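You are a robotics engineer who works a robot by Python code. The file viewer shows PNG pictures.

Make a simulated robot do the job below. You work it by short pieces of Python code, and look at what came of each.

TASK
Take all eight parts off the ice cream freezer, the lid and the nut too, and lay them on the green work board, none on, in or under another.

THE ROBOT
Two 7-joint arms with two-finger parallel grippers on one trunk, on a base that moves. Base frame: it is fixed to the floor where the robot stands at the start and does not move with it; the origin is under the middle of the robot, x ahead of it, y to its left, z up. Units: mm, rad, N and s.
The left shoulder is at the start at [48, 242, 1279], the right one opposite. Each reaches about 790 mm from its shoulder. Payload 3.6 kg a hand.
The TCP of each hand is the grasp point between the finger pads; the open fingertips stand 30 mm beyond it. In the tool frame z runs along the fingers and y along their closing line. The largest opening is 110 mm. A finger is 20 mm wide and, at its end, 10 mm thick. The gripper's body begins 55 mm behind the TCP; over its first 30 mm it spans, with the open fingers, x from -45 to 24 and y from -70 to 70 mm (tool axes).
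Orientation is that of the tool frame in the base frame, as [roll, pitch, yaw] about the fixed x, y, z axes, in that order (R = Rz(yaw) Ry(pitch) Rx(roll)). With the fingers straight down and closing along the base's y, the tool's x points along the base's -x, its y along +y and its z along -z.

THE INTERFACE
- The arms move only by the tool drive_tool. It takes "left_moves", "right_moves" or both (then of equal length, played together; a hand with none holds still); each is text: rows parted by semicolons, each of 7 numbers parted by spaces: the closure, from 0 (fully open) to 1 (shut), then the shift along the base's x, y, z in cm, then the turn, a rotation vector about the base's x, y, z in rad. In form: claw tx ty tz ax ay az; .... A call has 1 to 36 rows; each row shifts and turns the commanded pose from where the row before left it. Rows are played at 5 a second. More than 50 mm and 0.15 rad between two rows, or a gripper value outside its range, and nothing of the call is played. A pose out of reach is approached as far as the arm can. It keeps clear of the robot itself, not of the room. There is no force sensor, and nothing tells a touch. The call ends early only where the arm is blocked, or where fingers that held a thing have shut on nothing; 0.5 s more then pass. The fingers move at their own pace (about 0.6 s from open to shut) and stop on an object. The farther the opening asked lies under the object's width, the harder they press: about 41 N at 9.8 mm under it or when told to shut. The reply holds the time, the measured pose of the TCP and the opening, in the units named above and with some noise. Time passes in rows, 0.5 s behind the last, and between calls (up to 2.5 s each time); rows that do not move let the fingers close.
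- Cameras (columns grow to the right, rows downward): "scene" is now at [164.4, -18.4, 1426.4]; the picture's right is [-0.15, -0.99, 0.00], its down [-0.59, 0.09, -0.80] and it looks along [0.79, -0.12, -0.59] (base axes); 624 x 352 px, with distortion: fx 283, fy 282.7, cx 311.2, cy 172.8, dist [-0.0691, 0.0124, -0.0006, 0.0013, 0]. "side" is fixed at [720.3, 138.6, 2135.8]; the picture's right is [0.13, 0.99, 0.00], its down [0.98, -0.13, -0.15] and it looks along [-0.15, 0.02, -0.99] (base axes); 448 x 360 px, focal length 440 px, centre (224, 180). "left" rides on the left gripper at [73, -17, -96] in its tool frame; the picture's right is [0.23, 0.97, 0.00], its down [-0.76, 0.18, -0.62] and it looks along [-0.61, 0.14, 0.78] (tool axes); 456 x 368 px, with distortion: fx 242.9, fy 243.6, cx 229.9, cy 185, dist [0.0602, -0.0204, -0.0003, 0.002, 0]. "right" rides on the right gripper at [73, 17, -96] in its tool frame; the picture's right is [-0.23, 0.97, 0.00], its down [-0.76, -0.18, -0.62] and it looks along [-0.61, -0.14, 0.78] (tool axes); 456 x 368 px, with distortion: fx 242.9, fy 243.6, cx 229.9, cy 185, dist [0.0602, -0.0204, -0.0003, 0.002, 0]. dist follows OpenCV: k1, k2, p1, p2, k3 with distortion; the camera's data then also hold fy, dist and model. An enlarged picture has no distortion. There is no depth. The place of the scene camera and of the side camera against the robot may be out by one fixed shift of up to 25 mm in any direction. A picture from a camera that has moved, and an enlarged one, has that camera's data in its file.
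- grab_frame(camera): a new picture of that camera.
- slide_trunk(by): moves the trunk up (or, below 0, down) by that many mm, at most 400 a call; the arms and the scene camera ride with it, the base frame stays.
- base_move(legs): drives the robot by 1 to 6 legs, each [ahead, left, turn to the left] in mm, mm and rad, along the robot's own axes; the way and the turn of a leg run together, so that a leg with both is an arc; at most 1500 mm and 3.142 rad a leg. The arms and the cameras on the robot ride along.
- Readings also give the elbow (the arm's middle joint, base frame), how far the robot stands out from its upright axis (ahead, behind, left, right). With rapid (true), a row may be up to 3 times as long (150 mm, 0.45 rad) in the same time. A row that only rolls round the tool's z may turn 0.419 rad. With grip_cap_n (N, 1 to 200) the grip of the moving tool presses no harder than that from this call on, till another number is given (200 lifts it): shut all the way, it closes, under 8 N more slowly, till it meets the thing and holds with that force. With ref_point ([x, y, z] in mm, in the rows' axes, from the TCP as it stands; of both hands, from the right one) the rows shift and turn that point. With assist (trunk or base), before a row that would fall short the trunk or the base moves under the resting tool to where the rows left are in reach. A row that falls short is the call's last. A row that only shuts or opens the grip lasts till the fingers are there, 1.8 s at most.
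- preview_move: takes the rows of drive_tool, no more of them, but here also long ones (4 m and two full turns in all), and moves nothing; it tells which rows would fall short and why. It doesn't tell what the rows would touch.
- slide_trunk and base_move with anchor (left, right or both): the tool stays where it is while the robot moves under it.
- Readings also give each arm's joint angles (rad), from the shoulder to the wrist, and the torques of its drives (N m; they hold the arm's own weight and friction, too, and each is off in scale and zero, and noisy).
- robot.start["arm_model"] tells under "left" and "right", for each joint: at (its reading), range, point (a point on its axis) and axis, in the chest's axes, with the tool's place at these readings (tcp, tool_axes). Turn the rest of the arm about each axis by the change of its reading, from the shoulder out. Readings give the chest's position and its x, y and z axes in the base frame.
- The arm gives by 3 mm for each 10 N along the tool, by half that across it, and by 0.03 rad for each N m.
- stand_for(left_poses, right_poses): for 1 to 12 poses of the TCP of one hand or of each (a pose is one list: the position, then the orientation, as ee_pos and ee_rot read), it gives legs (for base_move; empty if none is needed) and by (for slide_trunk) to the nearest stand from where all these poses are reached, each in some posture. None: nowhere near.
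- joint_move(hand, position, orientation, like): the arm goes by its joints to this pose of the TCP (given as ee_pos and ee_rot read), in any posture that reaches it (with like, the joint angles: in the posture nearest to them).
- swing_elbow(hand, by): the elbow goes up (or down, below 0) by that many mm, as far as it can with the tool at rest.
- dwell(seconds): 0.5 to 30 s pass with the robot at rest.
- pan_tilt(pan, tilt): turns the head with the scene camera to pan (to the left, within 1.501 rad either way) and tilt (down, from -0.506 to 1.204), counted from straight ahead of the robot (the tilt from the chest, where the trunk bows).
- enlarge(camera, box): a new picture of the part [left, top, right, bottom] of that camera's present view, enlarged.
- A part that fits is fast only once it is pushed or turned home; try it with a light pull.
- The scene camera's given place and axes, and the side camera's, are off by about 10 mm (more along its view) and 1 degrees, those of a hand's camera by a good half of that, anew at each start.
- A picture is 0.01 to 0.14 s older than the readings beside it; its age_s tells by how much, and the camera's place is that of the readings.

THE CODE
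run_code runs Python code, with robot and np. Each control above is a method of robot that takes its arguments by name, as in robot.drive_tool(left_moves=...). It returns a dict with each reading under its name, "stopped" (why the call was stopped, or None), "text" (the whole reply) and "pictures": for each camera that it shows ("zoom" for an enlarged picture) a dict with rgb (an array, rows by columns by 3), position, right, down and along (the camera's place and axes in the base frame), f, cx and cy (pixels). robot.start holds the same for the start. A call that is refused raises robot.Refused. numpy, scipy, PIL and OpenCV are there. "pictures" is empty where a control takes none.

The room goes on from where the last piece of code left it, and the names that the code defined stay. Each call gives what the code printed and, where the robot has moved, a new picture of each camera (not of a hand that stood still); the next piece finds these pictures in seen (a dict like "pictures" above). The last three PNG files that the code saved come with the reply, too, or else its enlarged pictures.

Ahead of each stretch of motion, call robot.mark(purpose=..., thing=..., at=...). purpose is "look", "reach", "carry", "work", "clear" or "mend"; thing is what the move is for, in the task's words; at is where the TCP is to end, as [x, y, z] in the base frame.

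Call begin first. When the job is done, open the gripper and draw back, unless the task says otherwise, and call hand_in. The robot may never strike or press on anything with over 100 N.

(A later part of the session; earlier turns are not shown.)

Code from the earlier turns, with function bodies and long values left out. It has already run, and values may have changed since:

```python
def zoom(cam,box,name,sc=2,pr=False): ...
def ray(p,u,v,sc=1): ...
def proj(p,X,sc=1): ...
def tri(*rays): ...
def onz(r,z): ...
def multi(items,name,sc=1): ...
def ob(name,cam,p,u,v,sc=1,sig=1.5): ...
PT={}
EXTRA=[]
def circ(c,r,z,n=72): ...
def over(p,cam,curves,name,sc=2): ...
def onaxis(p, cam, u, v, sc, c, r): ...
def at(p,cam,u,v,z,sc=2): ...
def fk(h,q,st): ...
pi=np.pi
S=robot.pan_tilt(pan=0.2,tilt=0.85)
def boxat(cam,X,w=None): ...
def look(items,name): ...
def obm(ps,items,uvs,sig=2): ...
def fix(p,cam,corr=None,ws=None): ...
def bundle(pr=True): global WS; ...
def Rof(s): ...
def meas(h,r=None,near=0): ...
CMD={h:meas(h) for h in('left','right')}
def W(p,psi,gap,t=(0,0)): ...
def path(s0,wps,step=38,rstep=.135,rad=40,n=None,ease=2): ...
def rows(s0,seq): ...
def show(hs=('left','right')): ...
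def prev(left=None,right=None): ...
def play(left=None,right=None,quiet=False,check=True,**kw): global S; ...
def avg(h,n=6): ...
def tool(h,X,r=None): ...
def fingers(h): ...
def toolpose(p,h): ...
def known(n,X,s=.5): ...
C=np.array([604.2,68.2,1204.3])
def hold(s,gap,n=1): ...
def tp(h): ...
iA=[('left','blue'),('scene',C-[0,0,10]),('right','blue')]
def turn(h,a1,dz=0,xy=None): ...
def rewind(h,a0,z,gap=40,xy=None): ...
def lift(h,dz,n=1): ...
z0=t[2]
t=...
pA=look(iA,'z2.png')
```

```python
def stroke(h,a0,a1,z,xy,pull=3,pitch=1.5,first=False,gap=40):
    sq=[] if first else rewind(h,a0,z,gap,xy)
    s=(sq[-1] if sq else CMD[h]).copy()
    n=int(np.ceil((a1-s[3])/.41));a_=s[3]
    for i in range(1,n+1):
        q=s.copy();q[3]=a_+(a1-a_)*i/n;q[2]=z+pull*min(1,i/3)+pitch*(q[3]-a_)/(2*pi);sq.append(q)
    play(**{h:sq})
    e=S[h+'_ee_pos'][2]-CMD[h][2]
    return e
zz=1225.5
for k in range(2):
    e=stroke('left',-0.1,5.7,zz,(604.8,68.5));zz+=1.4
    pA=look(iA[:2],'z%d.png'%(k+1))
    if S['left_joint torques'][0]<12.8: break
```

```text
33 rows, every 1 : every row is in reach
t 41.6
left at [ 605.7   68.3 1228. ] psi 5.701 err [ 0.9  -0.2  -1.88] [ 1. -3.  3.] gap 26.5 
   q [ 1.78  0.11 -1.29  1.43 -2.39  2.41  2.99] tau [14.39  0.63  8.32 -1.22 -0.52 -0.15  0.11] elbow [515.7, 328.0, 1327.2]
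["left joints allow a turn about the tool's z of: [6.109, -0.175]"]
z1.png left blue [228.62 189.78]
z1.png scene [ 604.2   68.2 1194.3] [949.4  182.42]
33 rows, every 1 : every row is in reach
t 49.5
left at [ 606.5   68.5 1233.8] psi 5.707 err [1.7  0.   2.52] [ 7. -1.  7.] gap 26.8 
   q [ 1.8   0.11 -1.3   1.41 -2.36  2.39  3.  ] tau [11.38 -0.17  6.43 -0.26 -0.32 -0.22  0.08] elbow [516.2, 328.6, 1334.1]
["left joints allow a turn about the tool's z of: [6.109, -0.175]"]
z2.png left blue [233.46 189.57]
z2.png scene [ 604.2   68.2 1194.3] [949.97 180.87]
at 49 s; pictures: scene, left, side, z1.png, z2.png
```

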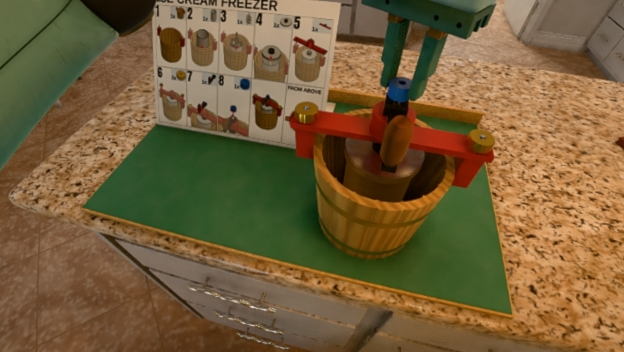

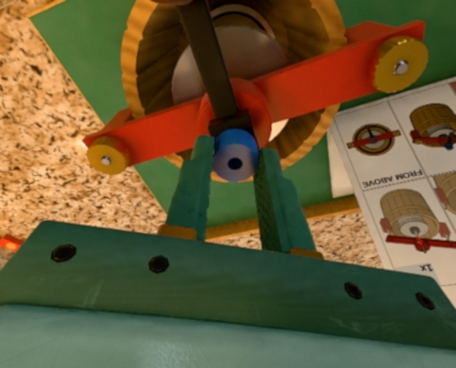

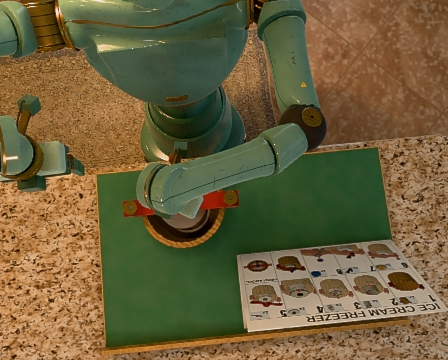

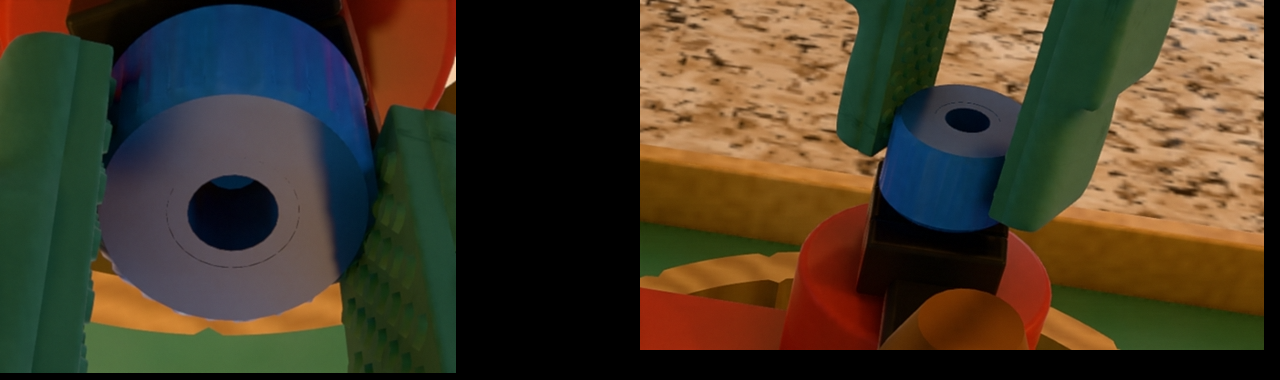

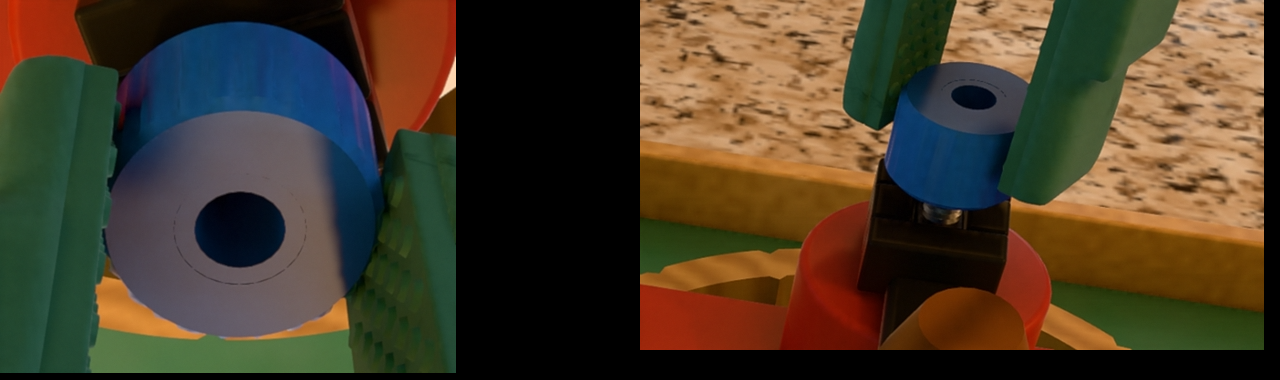

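```python
ZB=930.3
robot.mark(purpose='carry',thing='blue nut to the green board',at=[690,545,964])
s0=CMD['left']
pl=path(s0,[W([605,68.5,1275],5.6,0),W([655,330,1235],4.0,0),W([690,545,1060],2.2,0),W([690,545,972],2.2,0)],rstep=.3,rad=[20,120,50])
pl+=[W([690,545,z],2.2,0) for z in(967,963.5)]
pr_=hold(CMD['right'],82,6)+path(CMD['right'],[W([604.2,68.2,1310],-pi-.04,50),W([604.2,68.2,1245],-pi-.04,50)],rstep=.3,rad=30)
print(len(pl),len(pr_))
play(left=pl,right=pr_)
iA=[('scene',[690,545,940]),('left',[690,545,940],152),('right',[604,68,1187],152),('scene',[604,68,1200])];pA=look(iA,'z1.png')
```

```text
22 20
22 rows, every 1 : every row is in reach
Traceback (most recent call last):
  File "code23", line 8, in <module>
    play(left=pl,right=pr_)
    ~~~~^^^^^^^^^^^^^^^^^^^
  File "code14", line 14, in play
    S=robot.drive_tool(**{h+'_moves':rows(CMD[h],s[i:i+36]) for h,s in seqs.items()},**kw)
Refused: row 3 steps farther than a row can; nothing moved
at 49 s; pictures: scene, side
```

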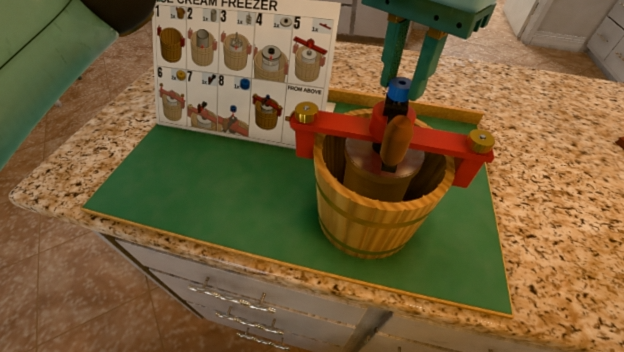

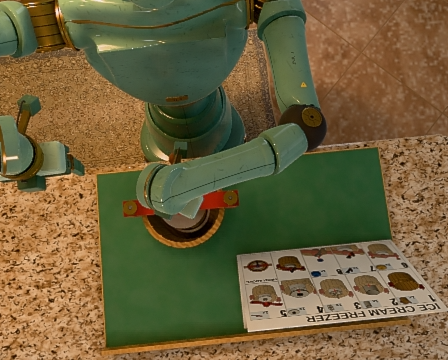

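```python
pl=path(s0,[W([605,68.5,1275],5.6,0),W([655,330,1235],4.1,0),W([690,545,1060],2.6,0),W([690,545,972],2.3,0)],rstep=.145,rad=[20,120,50])
pl+=[W([690,545,z],2.3,0) for z in(967,963.5)]
pr_=path(CMD['right'],[W([550,-125,1370],-1.1,70),W([604.2,68.2,1310],-pi+.15,50),W([604.2,68.2,1245],-pi-.04,50)],rstep=.145,rad=30,n=len(pl))
print(len(pl),len(pr_))
play(left=pl,right=pr_)
iA=[('scene',[690,545,940]),('left',[690,545,940],152),('right',[604,68,1187],152),('scene',[604,68,1200])];pA=look(iA,'z1.png')
```

```text
28 28
28 rows, every 1 : every row is in reach
t 55.9
left at [691.8 547.4 969.6] psi 2.304 err [1.8 2.4 6.1] [ 4.  2. -3.] gap 26.8 
   q [ 1.54  0.92 -1.83  1.06 -1.88  1.47 -1.13] tau [ 8.49 -1.91  4.37  0.69  0.19 -0.07  0.08] elbow [414.7, 554.2, 1248.7]
right at [ 604.5   68.4 1246.6] psi -3.183 err [0.3 0.2 1.6] [-1. -2. -3.] gap 50.8 
   q [ 2.12  0.2  -1.71  1.47 -1.74  1.94  0.65] tau [15.35  2.39  5.85 -2.43  0.05 -0.03 -0.09] elbow [486.2, -190.0, 1418.5]
["left joints allow a turn about the tool's z of: [1.745, -4.189]", "right joints allow a turn about the tool's z of: [2.443, -3.665]"]
z1.png scene [690, 545, 940] [320.73 180.9 ]
z1.png left [690, 545, 940] [870.25 185.94]
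z1.png right [604, 68, 1187] [230.04 565.19]
z1.png scene [604, 68, 1200] [951.23 562.29]
at 56 s; pictures: scene, right, left, side, z1.png
```

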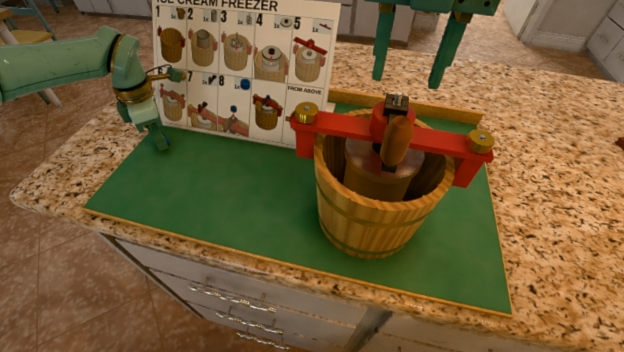

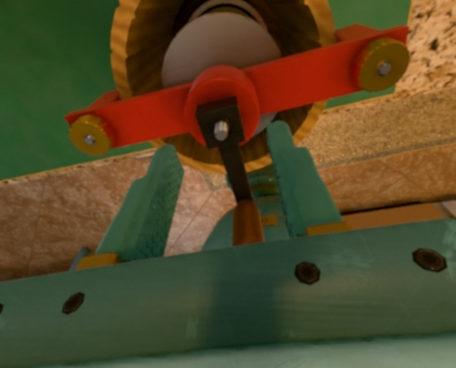

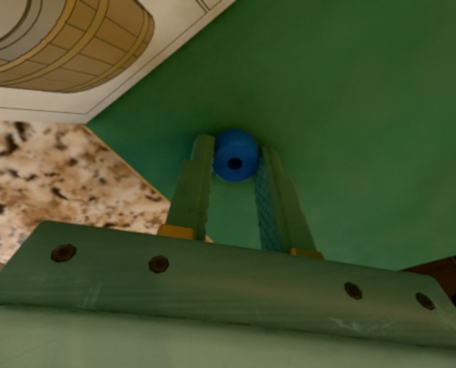

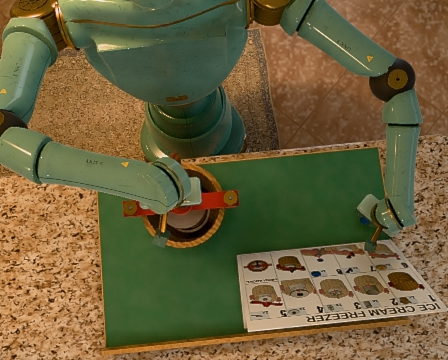

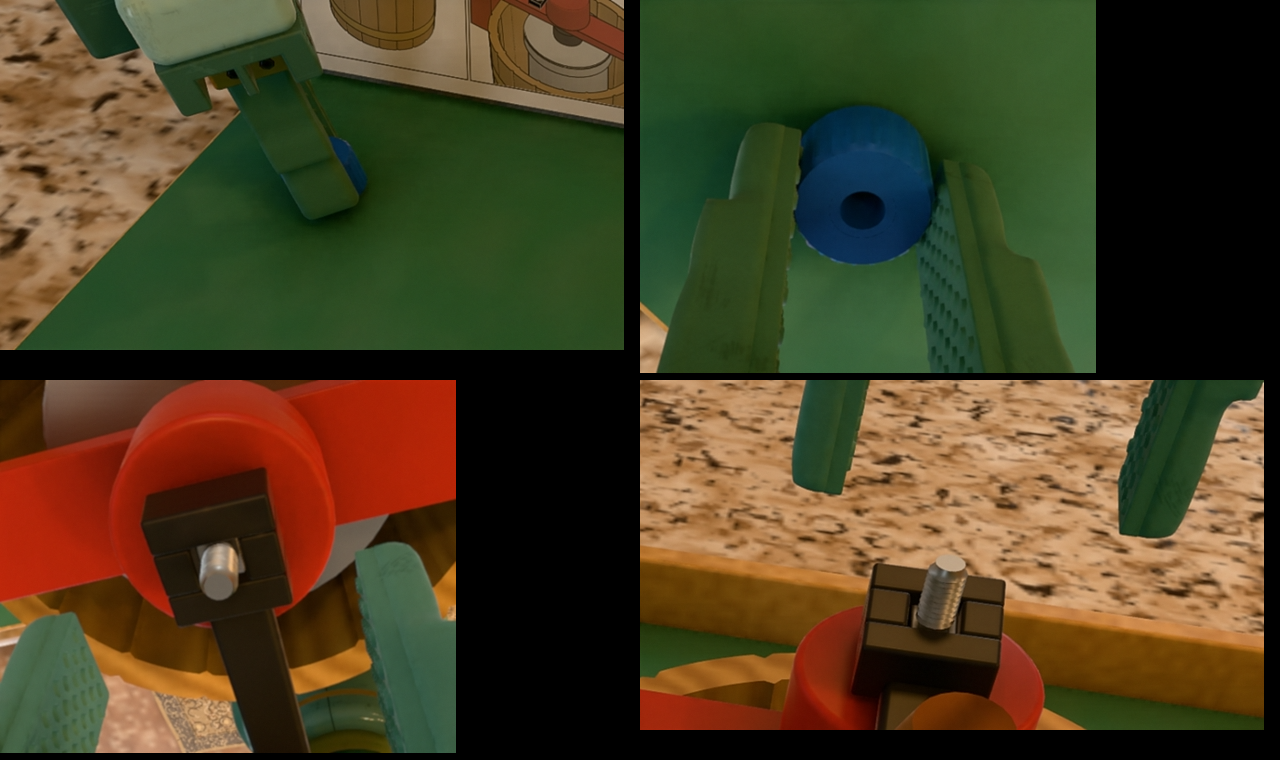

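```python
tp('left');t,R=tp('right')
iB=[('right','Ls',152),('right','Rs',152),('left','cardBL',152),('side',[604,68,1200])];pB=look(iB,'z2.png')
a=zoom(*boxat('scene',[605,68,1200]),'z1.png');over(a,'scene',fingers('right')+[circ(C,4,1199)],'z1.png')
b=zoom(*boxat('right',[605,68,1200],140),'z3.png');over(b,'right',fingers('right')+[circ(C,4,1199)],'z3.png')
```

```text
left true tcp [690.44 547.01 968.16] err [0.44 2.01 4.66] [ 2. -2.  3.]
right true tcp [ 604.63   67.73 1244.77] err [ 0.43 -0.47 -0.23] [-3. -4. -2.]
z2.png right Ls [225.54 188.43]
z2.png right Rs [893.26 186.62]
z2.png left cardBL [227.37 568.46]
z2.png side [604, 68, 1200] [868.77 562.64]
at 56 s; pictures: z2.png, z1.png, z3.png
```

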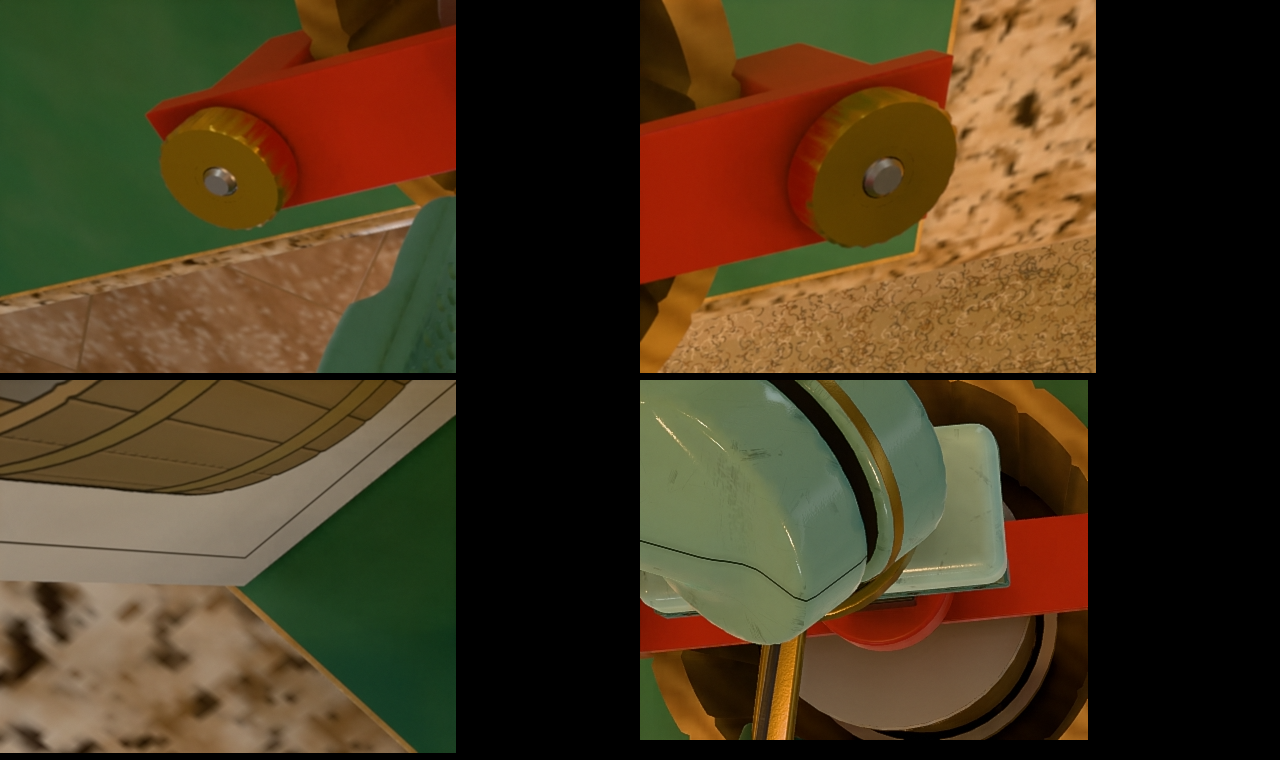

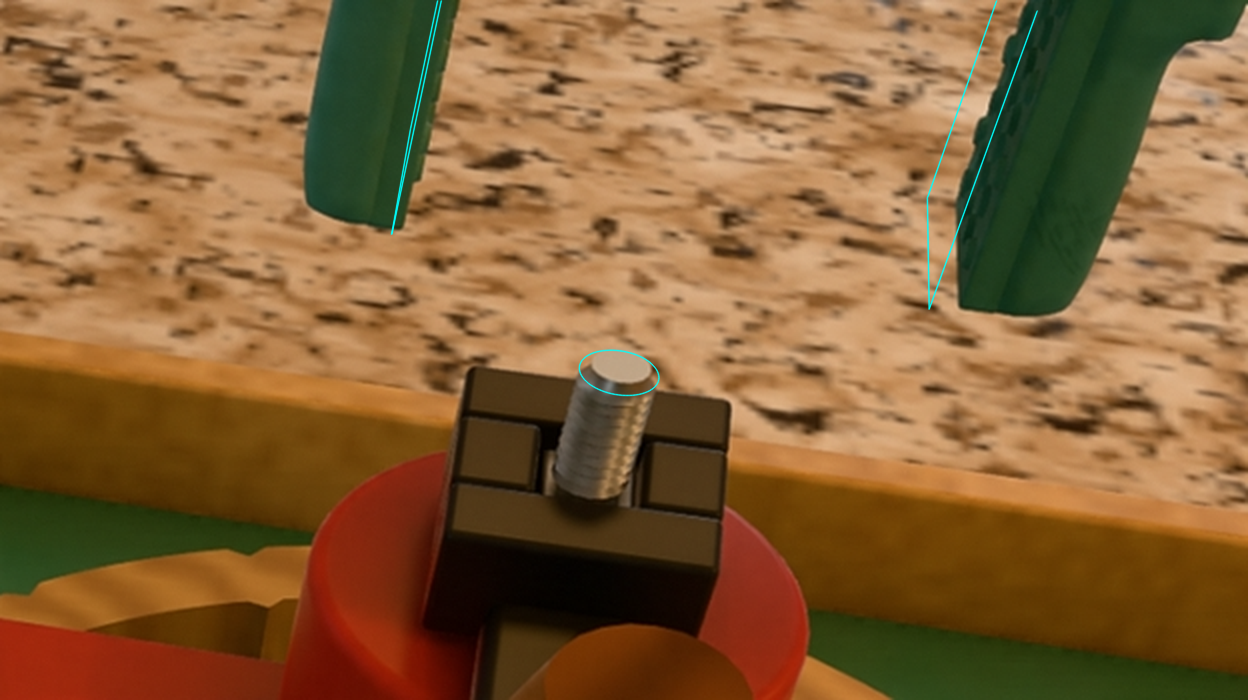

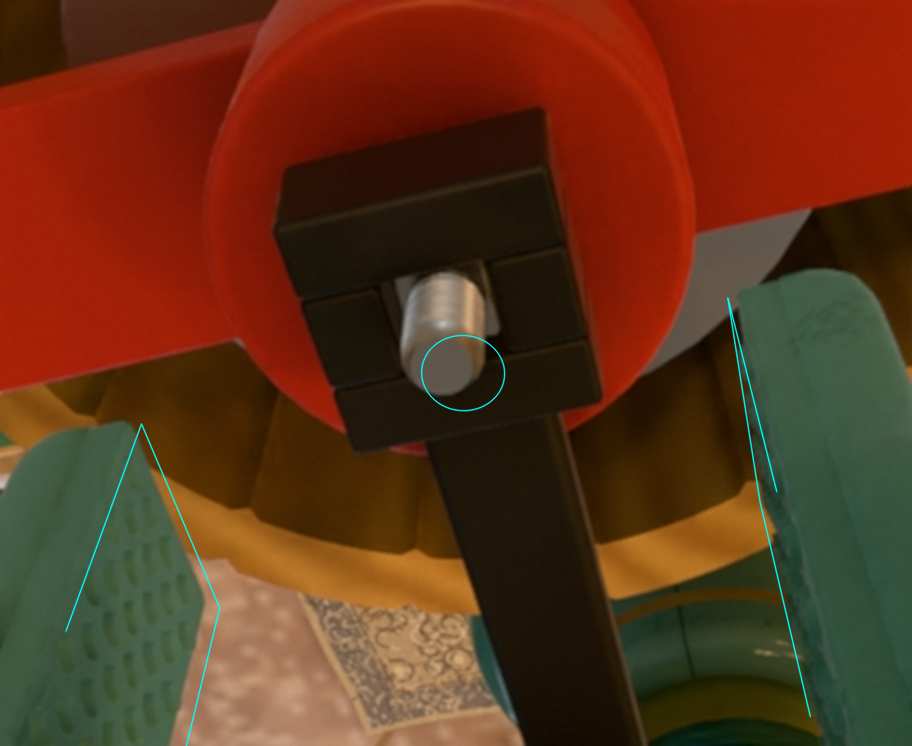

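```python
obm(pB,iB,[(216,183),(886,180),(246,586),None],3);ob('NR','right',pB[1],914-640,252,1,3)
ob('stud','scene',a,621,369,2);ob('stud','right',b,446,368,2)
g=26.1
known('h1',t+R@[-9.5,-g,30],.8);known('h2',t+R@[-9.5,g,30],.8);known('h3',t+R@[9.5,-g,30],.5);known('h4',t+R@[9.5,g,30],.5)
ob('h1','scene',a,405,230,2);ob('h2','scene',a,959,309,2)
ob('h1','right',b,204,600,2);ob('h3','right',b,130,422,2);ob('h4','right',b,736,294,2)
EXTRA.append(lambda C,P:[(P['NL'][2]-934.8)/1.0])
bundle()
print([at(a,'scene',u,v,1188) for u,v in[(468,366),(731,400),(450,532),(718,571)]])
print([at(b,'right',u,v,1188) for u,v in[(275,229),(549,168),(353,452),(602,402)]])
```

```text
scene [-1.5   0.73  5.96] [-0.85 -0.06 -0.52]
side [14.   -4.9   2.58] [ 0.3  -0.07  0.05]
left [-1.1  -2.34 -2.48] [-0.23 -0.46  0.23]
right [4.6  0.25 6.93] [-0.1  -0.1   0.01]
FR [ 930.98 -187.95  932.65] [1.49 0.98 0.97]
Ls [ 609.03  181.14 1157.5 ] [0.43 0.4  0.5 ]
NL [499.27 615.5  933.09] [1.3  1.31 0.8 ]
NR [ 470.57 -171.37  932.73] [0.67 0.64 0.86]
Rs [ 600.86  -43.66 1157.51] [0.35 0.32 0.5 ]
blue [ 604.77   68.81 1203.59] [0.37 0.28 0.53]
cardBL [753.62 599.67 940.74] [0.56 1.89 2.26]
cardTR [ 891.22  178.15 1196.46] [1.42 1.01 1.26]
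f1 [ 595.73   93.23 1219.29] [0.38 0.3  0.38]
f2 [ 595.23   41.03 1219.26] [0.38 0.29 0.39]
f3 [ 614.36   93.11 1219.54] [0.4  0.37 0.45]
f4 [ 614.12   40.72 1219.26] [0.48 0.39 0.42]
g1 [ 534.98  -90.46 1346.49] [0.36 0.33 0.47]
g3 [ 553.19  -90.93 1346.07] [0.39 0.34 0.46]
h1 [ 596.72   93.61 1215.93] [0.41 0.34 0.41]
h2 [ 594.57   41.21 1215.79] [0.71 0.41 0.53]
h3 [ 615.16   93.33 1214.81] [0.37 0.37 0.46]
h4 [ 612.89   41.17 1215.01] [0.36 0.32 0.47]
han [ 519.97   72.03 1232.61] [0.96 0.43 0.75]
stud [ 604.9    68.53 1198.7 ] [0.43 0.34 0.5 ]
ws [-4.33  7.98 -9.48] cost 34.85320515502379 big []
[array([ 618.76,   82.27, 1188.  ]), array([ 618.49,   54.53, 1188.  ]), array([ 588.58,   82.9 , 1188.  ]), array([ 587.91,   56.17, 1188.  ])]
[array([ 618.34,   82.04, 1188.  ]), array([ 617.01,   55.06, 1188.  ]), array([ 593.  ,   82.77, 1188.  ]), array([ 591.67,   55.93, 1188.  ])]
at 56 s; pictures: none, as the robot has not moved
```

```python
C=np.array([604.8,68.7,1203.6]);ZB=934.
robot.mark(purpose='reach',thing='crank (the left hand lets go of the blue nut)',at=[C[0],C[1],1205.5])
s=W([690,545,967],2.3,48)
pl=[W([690,545,966],2.3,48),s]+path(s,[W([685,535,1060],2.0,48)],step=30)
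sq=path(CMD['right'],[W([C[0],C[1],1205.5],-pi-.04,46)],step=15,ease=1)
play(left=pl,right=sq+hold(sq[-1],0,4))
robot.mark(purpose='work',thing='crank: pull it off its square shaft',at=[C[0],C[1],1250])
play(right=lift('right',6,2))
iA=[('scene',[690,545,940]),('side',[690,545,940]),('right',[604,68,1187],152),('scene',[570,68,1200],156)];pA=look(iA,'z1.png')
```

```text
8 rows, every 1 : every row is in reach
t 57.9
left at [ 686.9  535.9 1061.1] psi 1.995 err [1.9 0.9 1.1] [-5.  1. -3.] gap 47.7 
   q [ 1.78  0.99 -1.88  1.22 -1.95  1.68 -1.44] tau [10.57 -3.54  6.06 -0.77 -0.12 -0.05  0.04] elbow [401.6, 566.1, 1293.3]
right at [ 607.7   68.1 1209. ] psi -3.185 err [ 2.9 -0.6  3.5] [-3. -1. -3.] gap 27.5 
   q [ 2.05  0.21 -1.72  1.51 -1.77  1.86  0.72] tau [12.82  1.23  4.16 -1.1   0.25  0.15 -0.03] elbow [494.5, -197.2, 1398.9]
["left joints allow a turn about the tool's z of: [1.571, -4.538]", "right joints allow a turn about the tool's z of: [2.269, -3.665]"]
2 rows, every 1 : every row is in reach
t 58.6
right at [ 607.8   68.  1210.5] psi -3.183 err [ 3.  -0.7 -1. ] [-1.  1. -8.] gap 27.5 
   q [ 2.06  0.22 -1.72  1.52 -1.77  1.86  0.72] tau [15.89  3.2   6.3  -1.35  0.22  0.65 -0.01] elbow [494.3, -201.8, 1399.6]
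["right joints allow a turn about the tool's z of: [2.269, -3.665]"]
z1.png scene [690, 545, 940] [319.45 181.32]
z1.png side [690, 545, 940] [867.22 181.29]
z1.png right [604, 68, 1187] [230.17 567.26]
z1.png scene [570, 68, 1200] [945.11 562.85]
at 59 s; pictures: scene, right, left, side, z1.png
```

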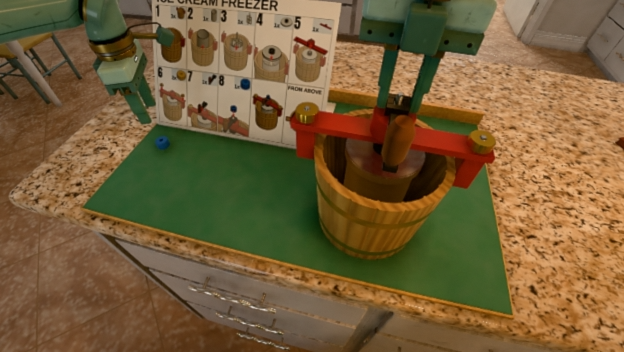

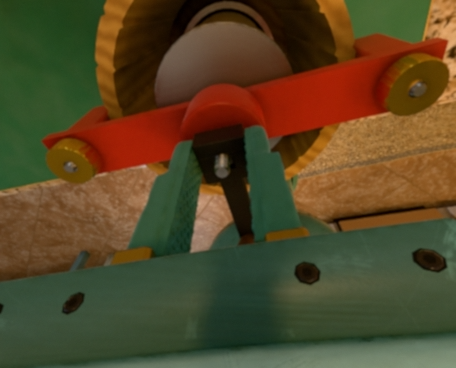

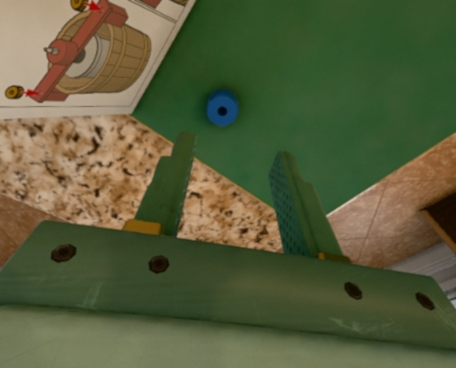

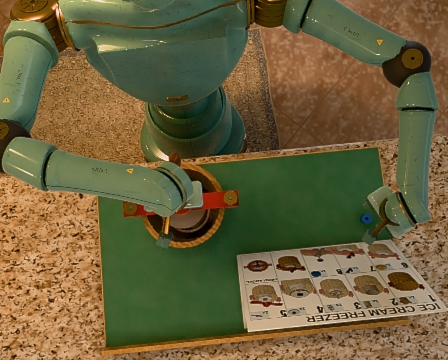

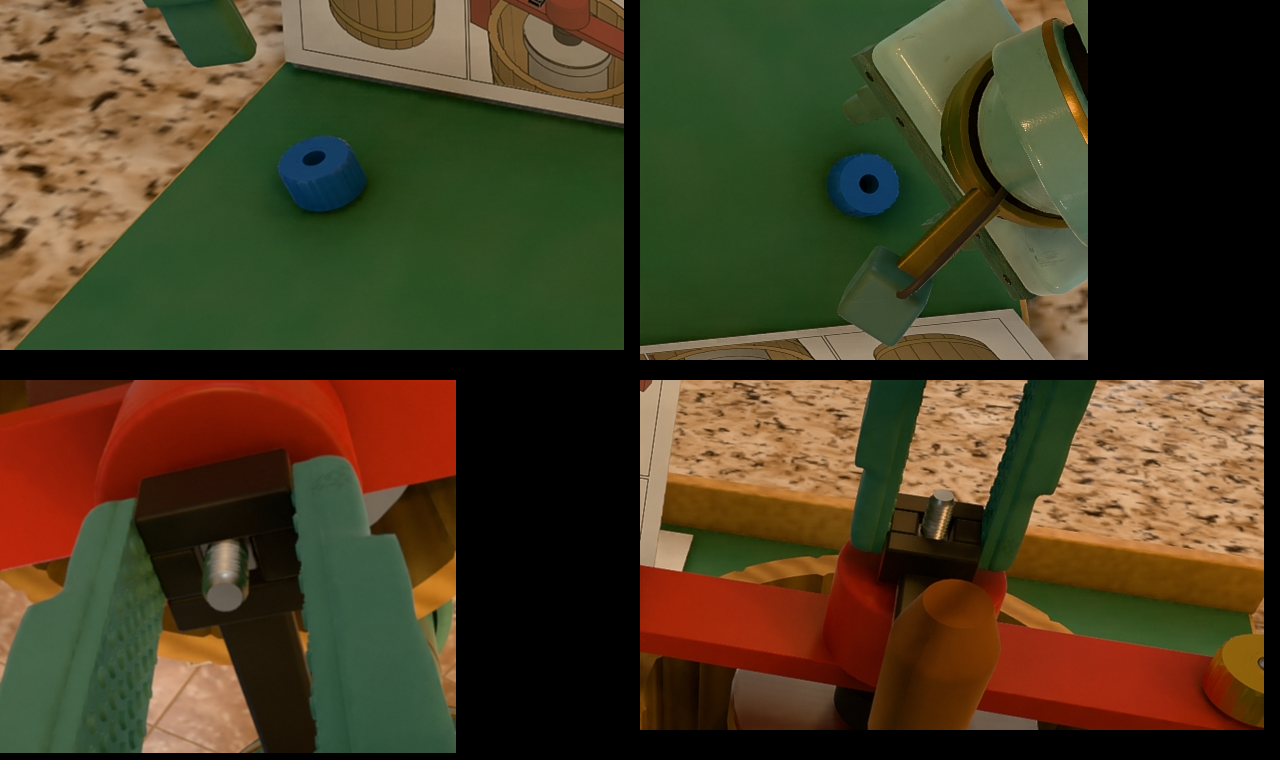

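```python
sq=[W([607.5,68.2,1213],-pi-.04,0,(0,.015)),W([608.3,68.2,1217],-pi-.04,0,(0,.03)),W([608.7,68.2,1222],-pi-.04,0,(0,.04))]
play(right=sq)
if S['right_ee_pos'][2]>1219:
    play(right=path(CMD['right'],[W([608.7,68.2,1255],-pi-.04,0,(0,.04))],step=12,ease=1))
iA=[('right',[604,68,1225],200),('scene',[570,68,1230],180),('side',[570,68,1230])];pA=look(iA,'z1.png')
```

```text
3 rows, every 1 : every row is in reach
t 60.2
right at [ 608.9   67.9 1222.1] psi -3.179 err [ 0.2 -0.3  0.1] [ 3. -3. -5.] gap 27.5 
   q [ 2.08  0.2  -1.72  1.46 -1.74  1.92  0.65] tau [16.05  2.59  6.26 -2.21  0.17  0.08 -0.04] elbow [493.2, -195.5, 1404.8]
["right joints allow a turn about the tool's z of: [2.443, -3.665]"]
4 rows, every 1 : every row is in reach
t 61.3
right at [ 609.4   67.9 1255. ] psi -3.181 err [ 0.7 -0.3  0. ] [ 1. -3. -5.] gap 27.5 
   q [ 2.14  0.18 -1.72  1.4  -1.71  1.98  0.58] tau [14.7   2.37  5.85 -2.54  0.11  0.1  -0.02] elbow [486.1, -186.7, 1421.6]
["right joints allow a turn about the tool's z of: [2.443, -3.491]"]
z1.png right [604, 68, 1225] [229.55 186.27]
z1.png scene [570, 68, 1230] [944.84 181.75]
z1.png side [570, 68, 1230] [226.74 562.81]
at 61 s; pictures: scene, right, side, z1.png
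```

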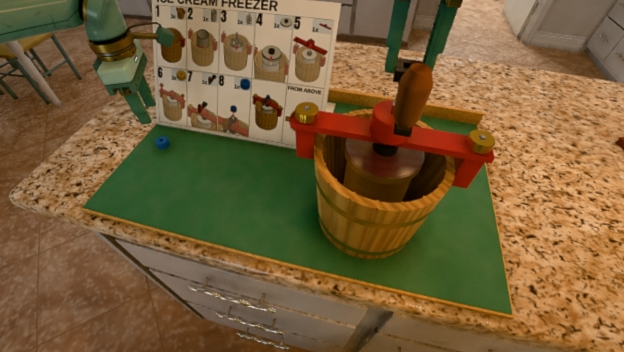

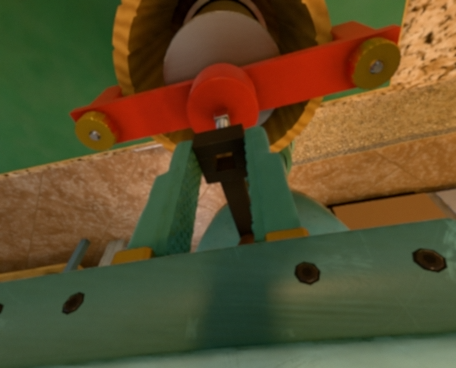

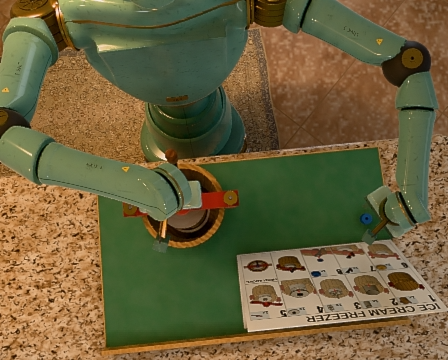

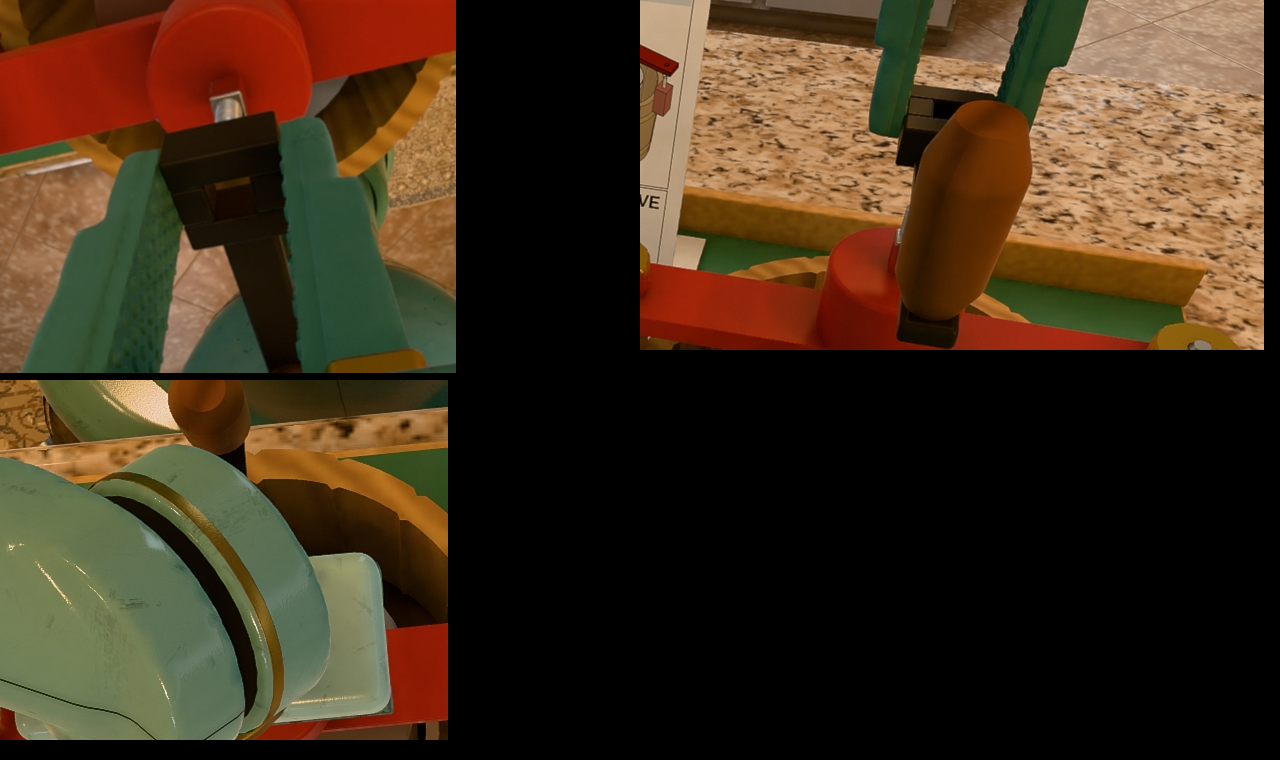

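```python
print(tri(ray(fix(pA[1],'scene'),992-640,119),ray(fix(pA[2],'side'),204,11)))
NLs=PT['Ls'].copy();NRs=PT['Rs'].copy()
robot.mark(purpose='carry',thing='crank to the green board',at=[755,-62,971.5])
pr_=path(CMD['right'],[W([700,-10,1258],-4.0,0,(.028,.028)),W([755,-62,1200],-4.75,0,(.04,0)),W([755,-62,980],-4.75,0,(.04,0))],rstep=.145,rad=[60,40])
pr_+=[W([755,-62,z],-4.75,0,(.04,0)) for z in(975,972,971.5)]
pl=path(CMD['left'],[W([660,400,1230],1.1,50),W([NLs[0],NLs[1],1260],0.1,50),W([NLs[0],NLs[1],1203],0.,50)],rstep=.145,rad=[80,35],n=len(pr_))
play(left=pl,right=pr_)
iA=[('right',[755,-42,950],250),('side',[755,-20,950]),('left','Ls',152),('scene',NLs+[0,0,10])];pA=look(iA,'z1.png')
```

```text
(array([ 519.4 ,   71.  , 1277.56]), array([0.71, 0.71]))
22 rows, every 1 : every row is in reach
t 66.8
left at [ 610.4  182.6 1204.8] psi -0.002 err [1.37 1.46 1.8 ] [-2.  1.  1.] gap 50.9 
   q [ 2.08  0.47 -1.76  1.69 -1.79  1.87 -2.56] tau [10.81 -0.98  6.43 -1.69 -0.1  -0.03  0.04] elbow [474.0, 437.6, 1393.6]
right at [755.7 -62.1 971.6] psi -4.754 err [ 0.7 -0.1  0.1] [-4. -5.  2.] gap 27.5 
   q [ 1.54  0.25 -1.81  0.88 -1.9   1.52  1.79] tau [18.73  0.78  4.85 -0.63  0.12 -0.05 -0.06] elbow [512.2, -211.0, 1239.0]
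["left joints allow a turn about the tool's z of: [0.349, -6.109]", "right joints allow a turn about the tool's z of: [1.222, -4.712]"]
z1.png right [755, -42, 950] [229.11 187.08]
z1.png side [755, -20, 950] [867.02 180.97]
z1.png left Ls [229.   567.02]
z1.png scene [ 609.03  181.14 1167.5 ] [956.06 560.54]
at 67 s; pictures: scene, right, left, side, z1.png
```

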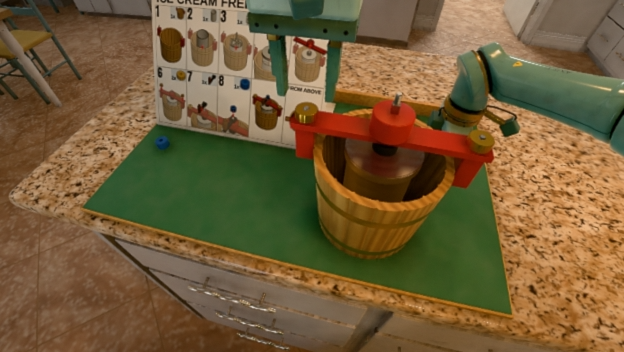

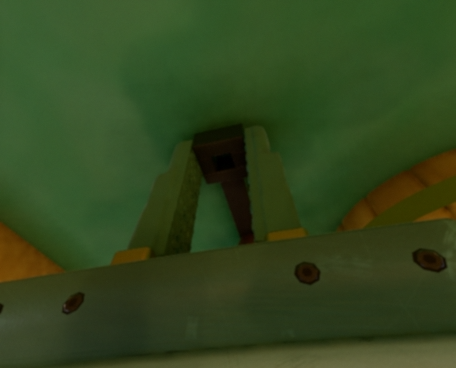

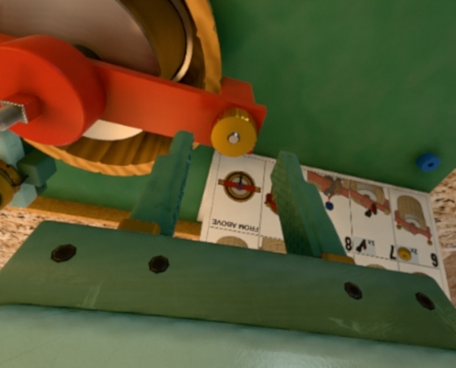

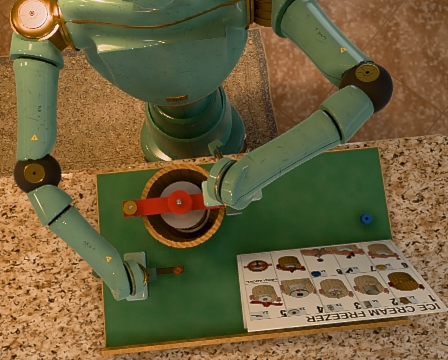

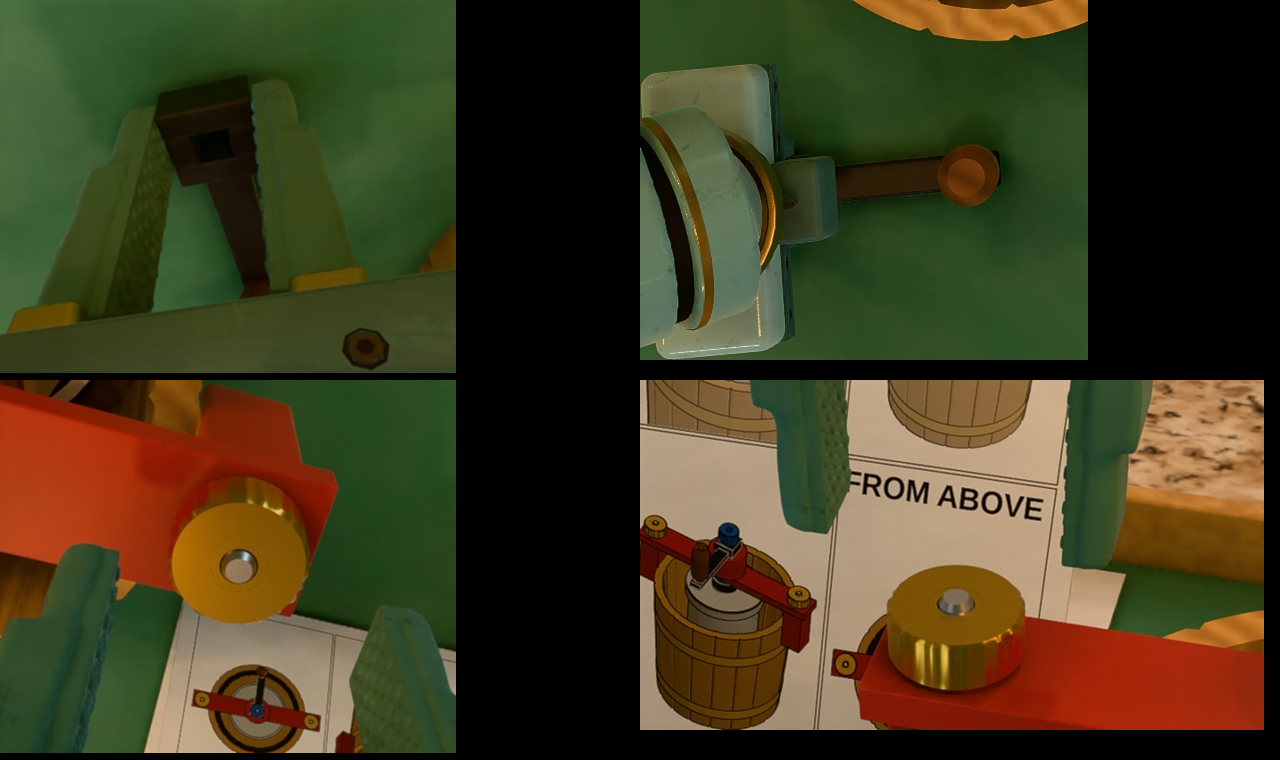

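```python
def rel(p,h,u,v,z,sc=1):
    # where a pixel's point lies, taking the tool to stand at its commanded pose
    t,R=toolpose(p,h);o,d=ray(fix(p,h),u,v,sc);Rc=Rof(CMD[h])
    return onz((CMD[h][:3]+Rc@R.T@(o-t),Rc@R.T@d),z),onz((o,d),z)
print(rel(pA[2],'left',238,569-380,1157.5))
play(right=lift('right',-2))
robot.mark(purpose='clear',thing='crank',at=[755,-62,1060])
s=CMD['right'].copy();s[6]=50;s[2]+=1
pr_=[s,s]+path(s,[W([755,-62,1050],-4.75,50),W([735,-62,1250],-5.3,50),W([NRs[0],NRs[1],1250],-5.75,50),W([NRs[0],NRs[1],1203],-5.8,50)],rstep=.145,rad=[20,50,30])
play(right=pr_[:6],quiet=True) if False else None
robot.mark(purpose='reach',thing='right brass nut, after letting go of the crank',at=[NRs[0],NRs[1],1175])
play(right=pr_)
iA=[('right','Rs',152),('side',[755,-20,950]),('left','Ls',152),('scene',NRs+[0,0,10])];pA=look(iA,'z1.png')
```

```text
(array([ 606.47,  180.43, 1157.5 ]), array([ 609.07,  183.19, 1157.5 ]))
1 rows, every 1 : every row is in reach
t 67.3
right at [754.7 -63.1 971.1] psi -4.754 err [-0.3 -1.1  1.6] [-4.  0.  2.] gap 27.5 
   q [ 1.53  0.25 -1.8   0.88 -1.9   1.51  1.79] tau [17.65  0.73  4.51 -0.19  0.1   0.   -0.06] elbow [514.9, -210.3, 1236.0]
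["right joints allow a turn about the tool's z of: [1.222, -4.712]"]
16 rows, every 1 : every row is in reach
t 71.0
right at [ 600.6  -45.5 1204.8] psi -5.806 err [-0.26 -1.84  1.8 ] [-6. -1.  7.] gap 50.5 
   q [ 1.71  0.53 -1.28  1.76 -2.35  2.4   3.01] tau [14.61  1.01  6.17 -0.38  0.07 -0.07 -0.05] elbow [489.3, -294.9, 1307.7]
["right joints allow a turn about the tool's z of: [0.349, -6.109]"]
z1.png right Rs [228.45 186.24]
z1.png side [755, -20, 950] [867.02 180.97]
z1.png left Ls [229.3  567.01]
z1.png scene [ 600.86  -43.66 1167.51] [946.31 560.45]
at 71 s; pictures: scene, right, side, z1.png
```

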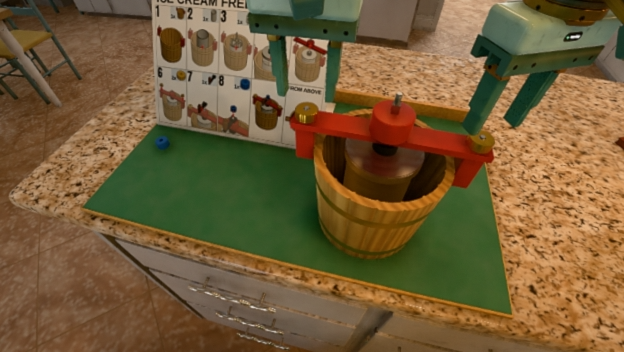

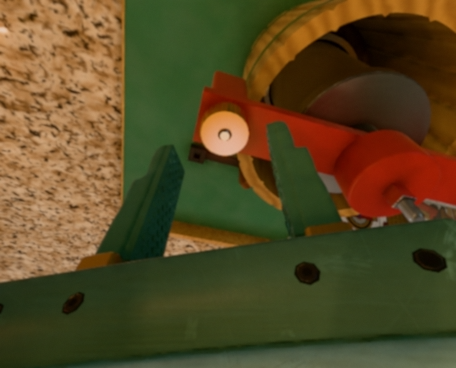

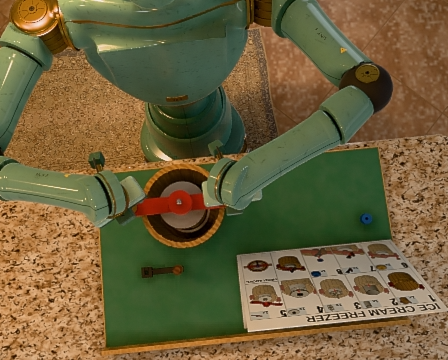

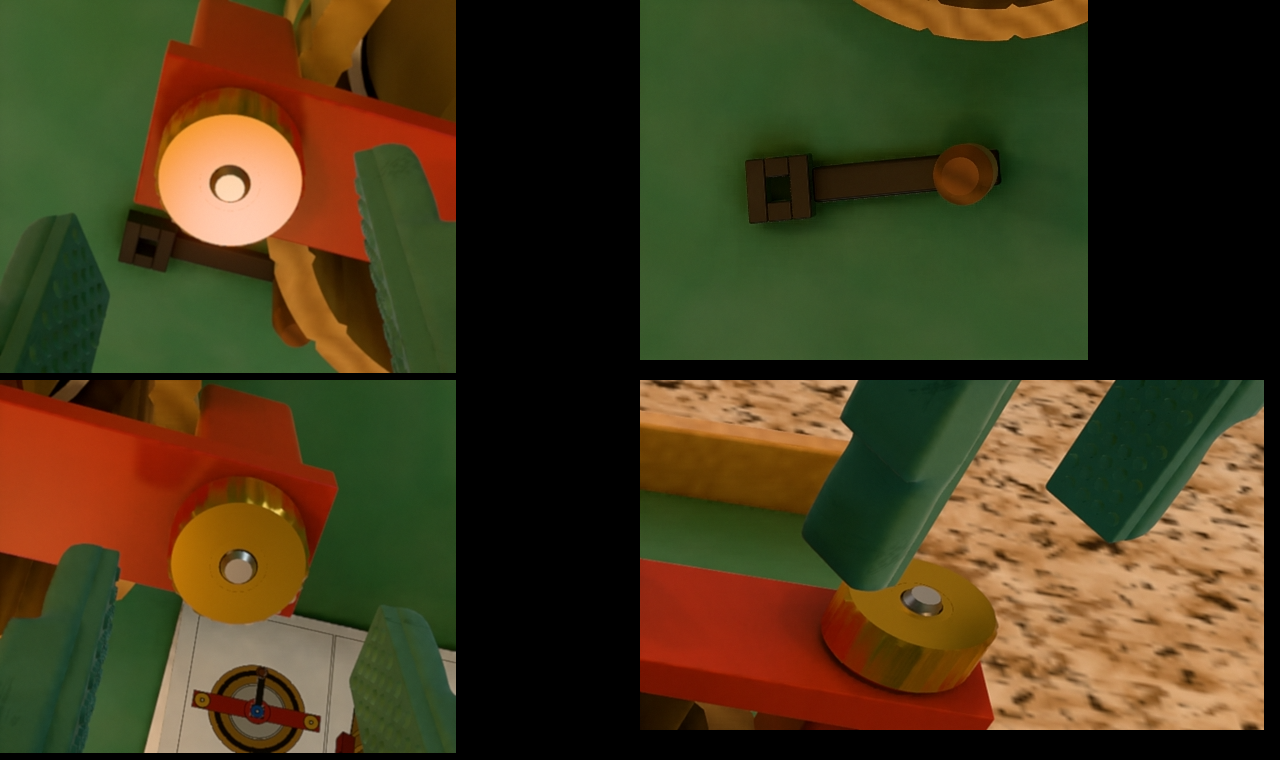

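```python
XY={'left':np.array([608.7,181.3]),'right':np.array([600.8,-43.6])}
AR={'left':(0.0,5.7),'right':(-5.8,-0.1)}
ZZ={'left':1174.5,'right':1174.5}
robot.mark(purpose='reach',thing='the two brass nuts',at=[*XY['left'],1174.5])
sq={h:path(CMD[h],[W([*XY[h],ZZ[h]],AR[h][0],44)],step=15,ease=1) for h in XY}
for h in sq: sq[h]+=hold(sq[h][-1],44,1)+hold(sq[h][-1],0,1)
def turnrows(s,a1,z,pull,pitch=1.5):
    n=int(np.ceil((a1-s[3])/.41));a_=s[3];sq=[]
    for i in range(1,n+1):
        q=s.copy();q[3]=a_+(a1-a_)*i/n;q[2]=z+pull*min(1,i/3)+pitch*(q[3]-a_)/(2*pi);sq.append(q)
    return sq
prev(**{h:sq[h]+turnrows(sq[h][-1],AR[h][1],ZZ[h],1.5) for h in XY})
play(**sq)
iA=[('left','Ls',120),('scene',NLs),('right','Rs',120),('scene',NRs)];pA=look(iA,'z1.png')
robot.mark(purpose='work',thing='the two brass nuts: unscrew them',at=[*XY['left'],1186])
play(**{h:turnrows(CMD[h],AR[h][1],ZZ[h],2) for h in XY})
pA=look(iA,'z2.png')
```

```text
19 rows, every 1 : every row is in reach
5 rows, every 1 : every row is in reach
t 72.5
left at [ 609.1  183.8 1175.8] psi -0.004 err [0.4 2.5 1.3] [-4.  1.  1.] gap 31.0 
   q [ 2.01  0.48 -1.77  1.72 -1.82  1.81 -2.52] tau [10.94 -0.4   5.99 -0.93 -0.05  0.24  0.17] elbow [479.0, 439.9, 1379.5]
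right at [ 599.8  -45.6 1175.5] psi -5.807 err [-1. -2.  1.] [-7. -0.  7.] gap 30.8 
   q [ 1.61  0.54 -1.25  1.79 -2.44  2.4   3.01] tau [14.55  2.03  5.68 -0.3  -0.4  -0.2  -0.11] elbow [489.5, -298.4, 1277.2]
["left joints allow a turn about the tool's z of: [0.524, -5.934]", "right joints allow a turn about the tool's z of: [0.175, -6.283]"]
z1.png left Ls [231.29 186.92]
z1.png scene [ 609.03  181.14 1157.5 ] [956.99 178.82]
z1.png right Rs [228.27 567.28]
z1.png scene [ 600.86  -43.66 1157.51] [947.48 560.96]
14 rows, every 1 : every row is in reach
t 75.8
left at [ 610.3  182.3 1178.4] psi 5.705 err [1.6  1.   0.54] [ 5. -1.  1.] gap 31.0 
   q [ 1.59  0.45 -1.21  1.73 -2.54  2.47  2.87] tau [13.45  0.33  7.26  0.04 -0.31  0.25  0.11] elbow [502.0, 428.7, 1270.4]
right at [ 600.5  -43.6 1176.3] psi -0.092 err [-0.3   0.   -1.56] [ 8.  6. 12.] gap 30.5 
   q [ 2.07  0.55 -1.83  1.79 -1.77  1.77 -2.42] tau [17.26  2.09  7.14 -3.17 -0.77 -0.21 -0.1 ] elbow [468.3, -301.8, 1385.5]
["left joints allow a turn about the tool's z of: [6.109, -0.349]", "right joints allow a turn about the tool's z of: [5.934, -0.524]"]
z2.png left Ls [231.91 187.9 ]
z2.png scene [ 609.03  181.14 1157.5 ] [955.11 179.88]
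z2.png right Rs [229.74 567.46]
z2.png scene [ 600.86  -43.66 1157.51] [949.9  562.91]
at 76 s; pictures: scene, right, left, side, z1.png, z2.png
```

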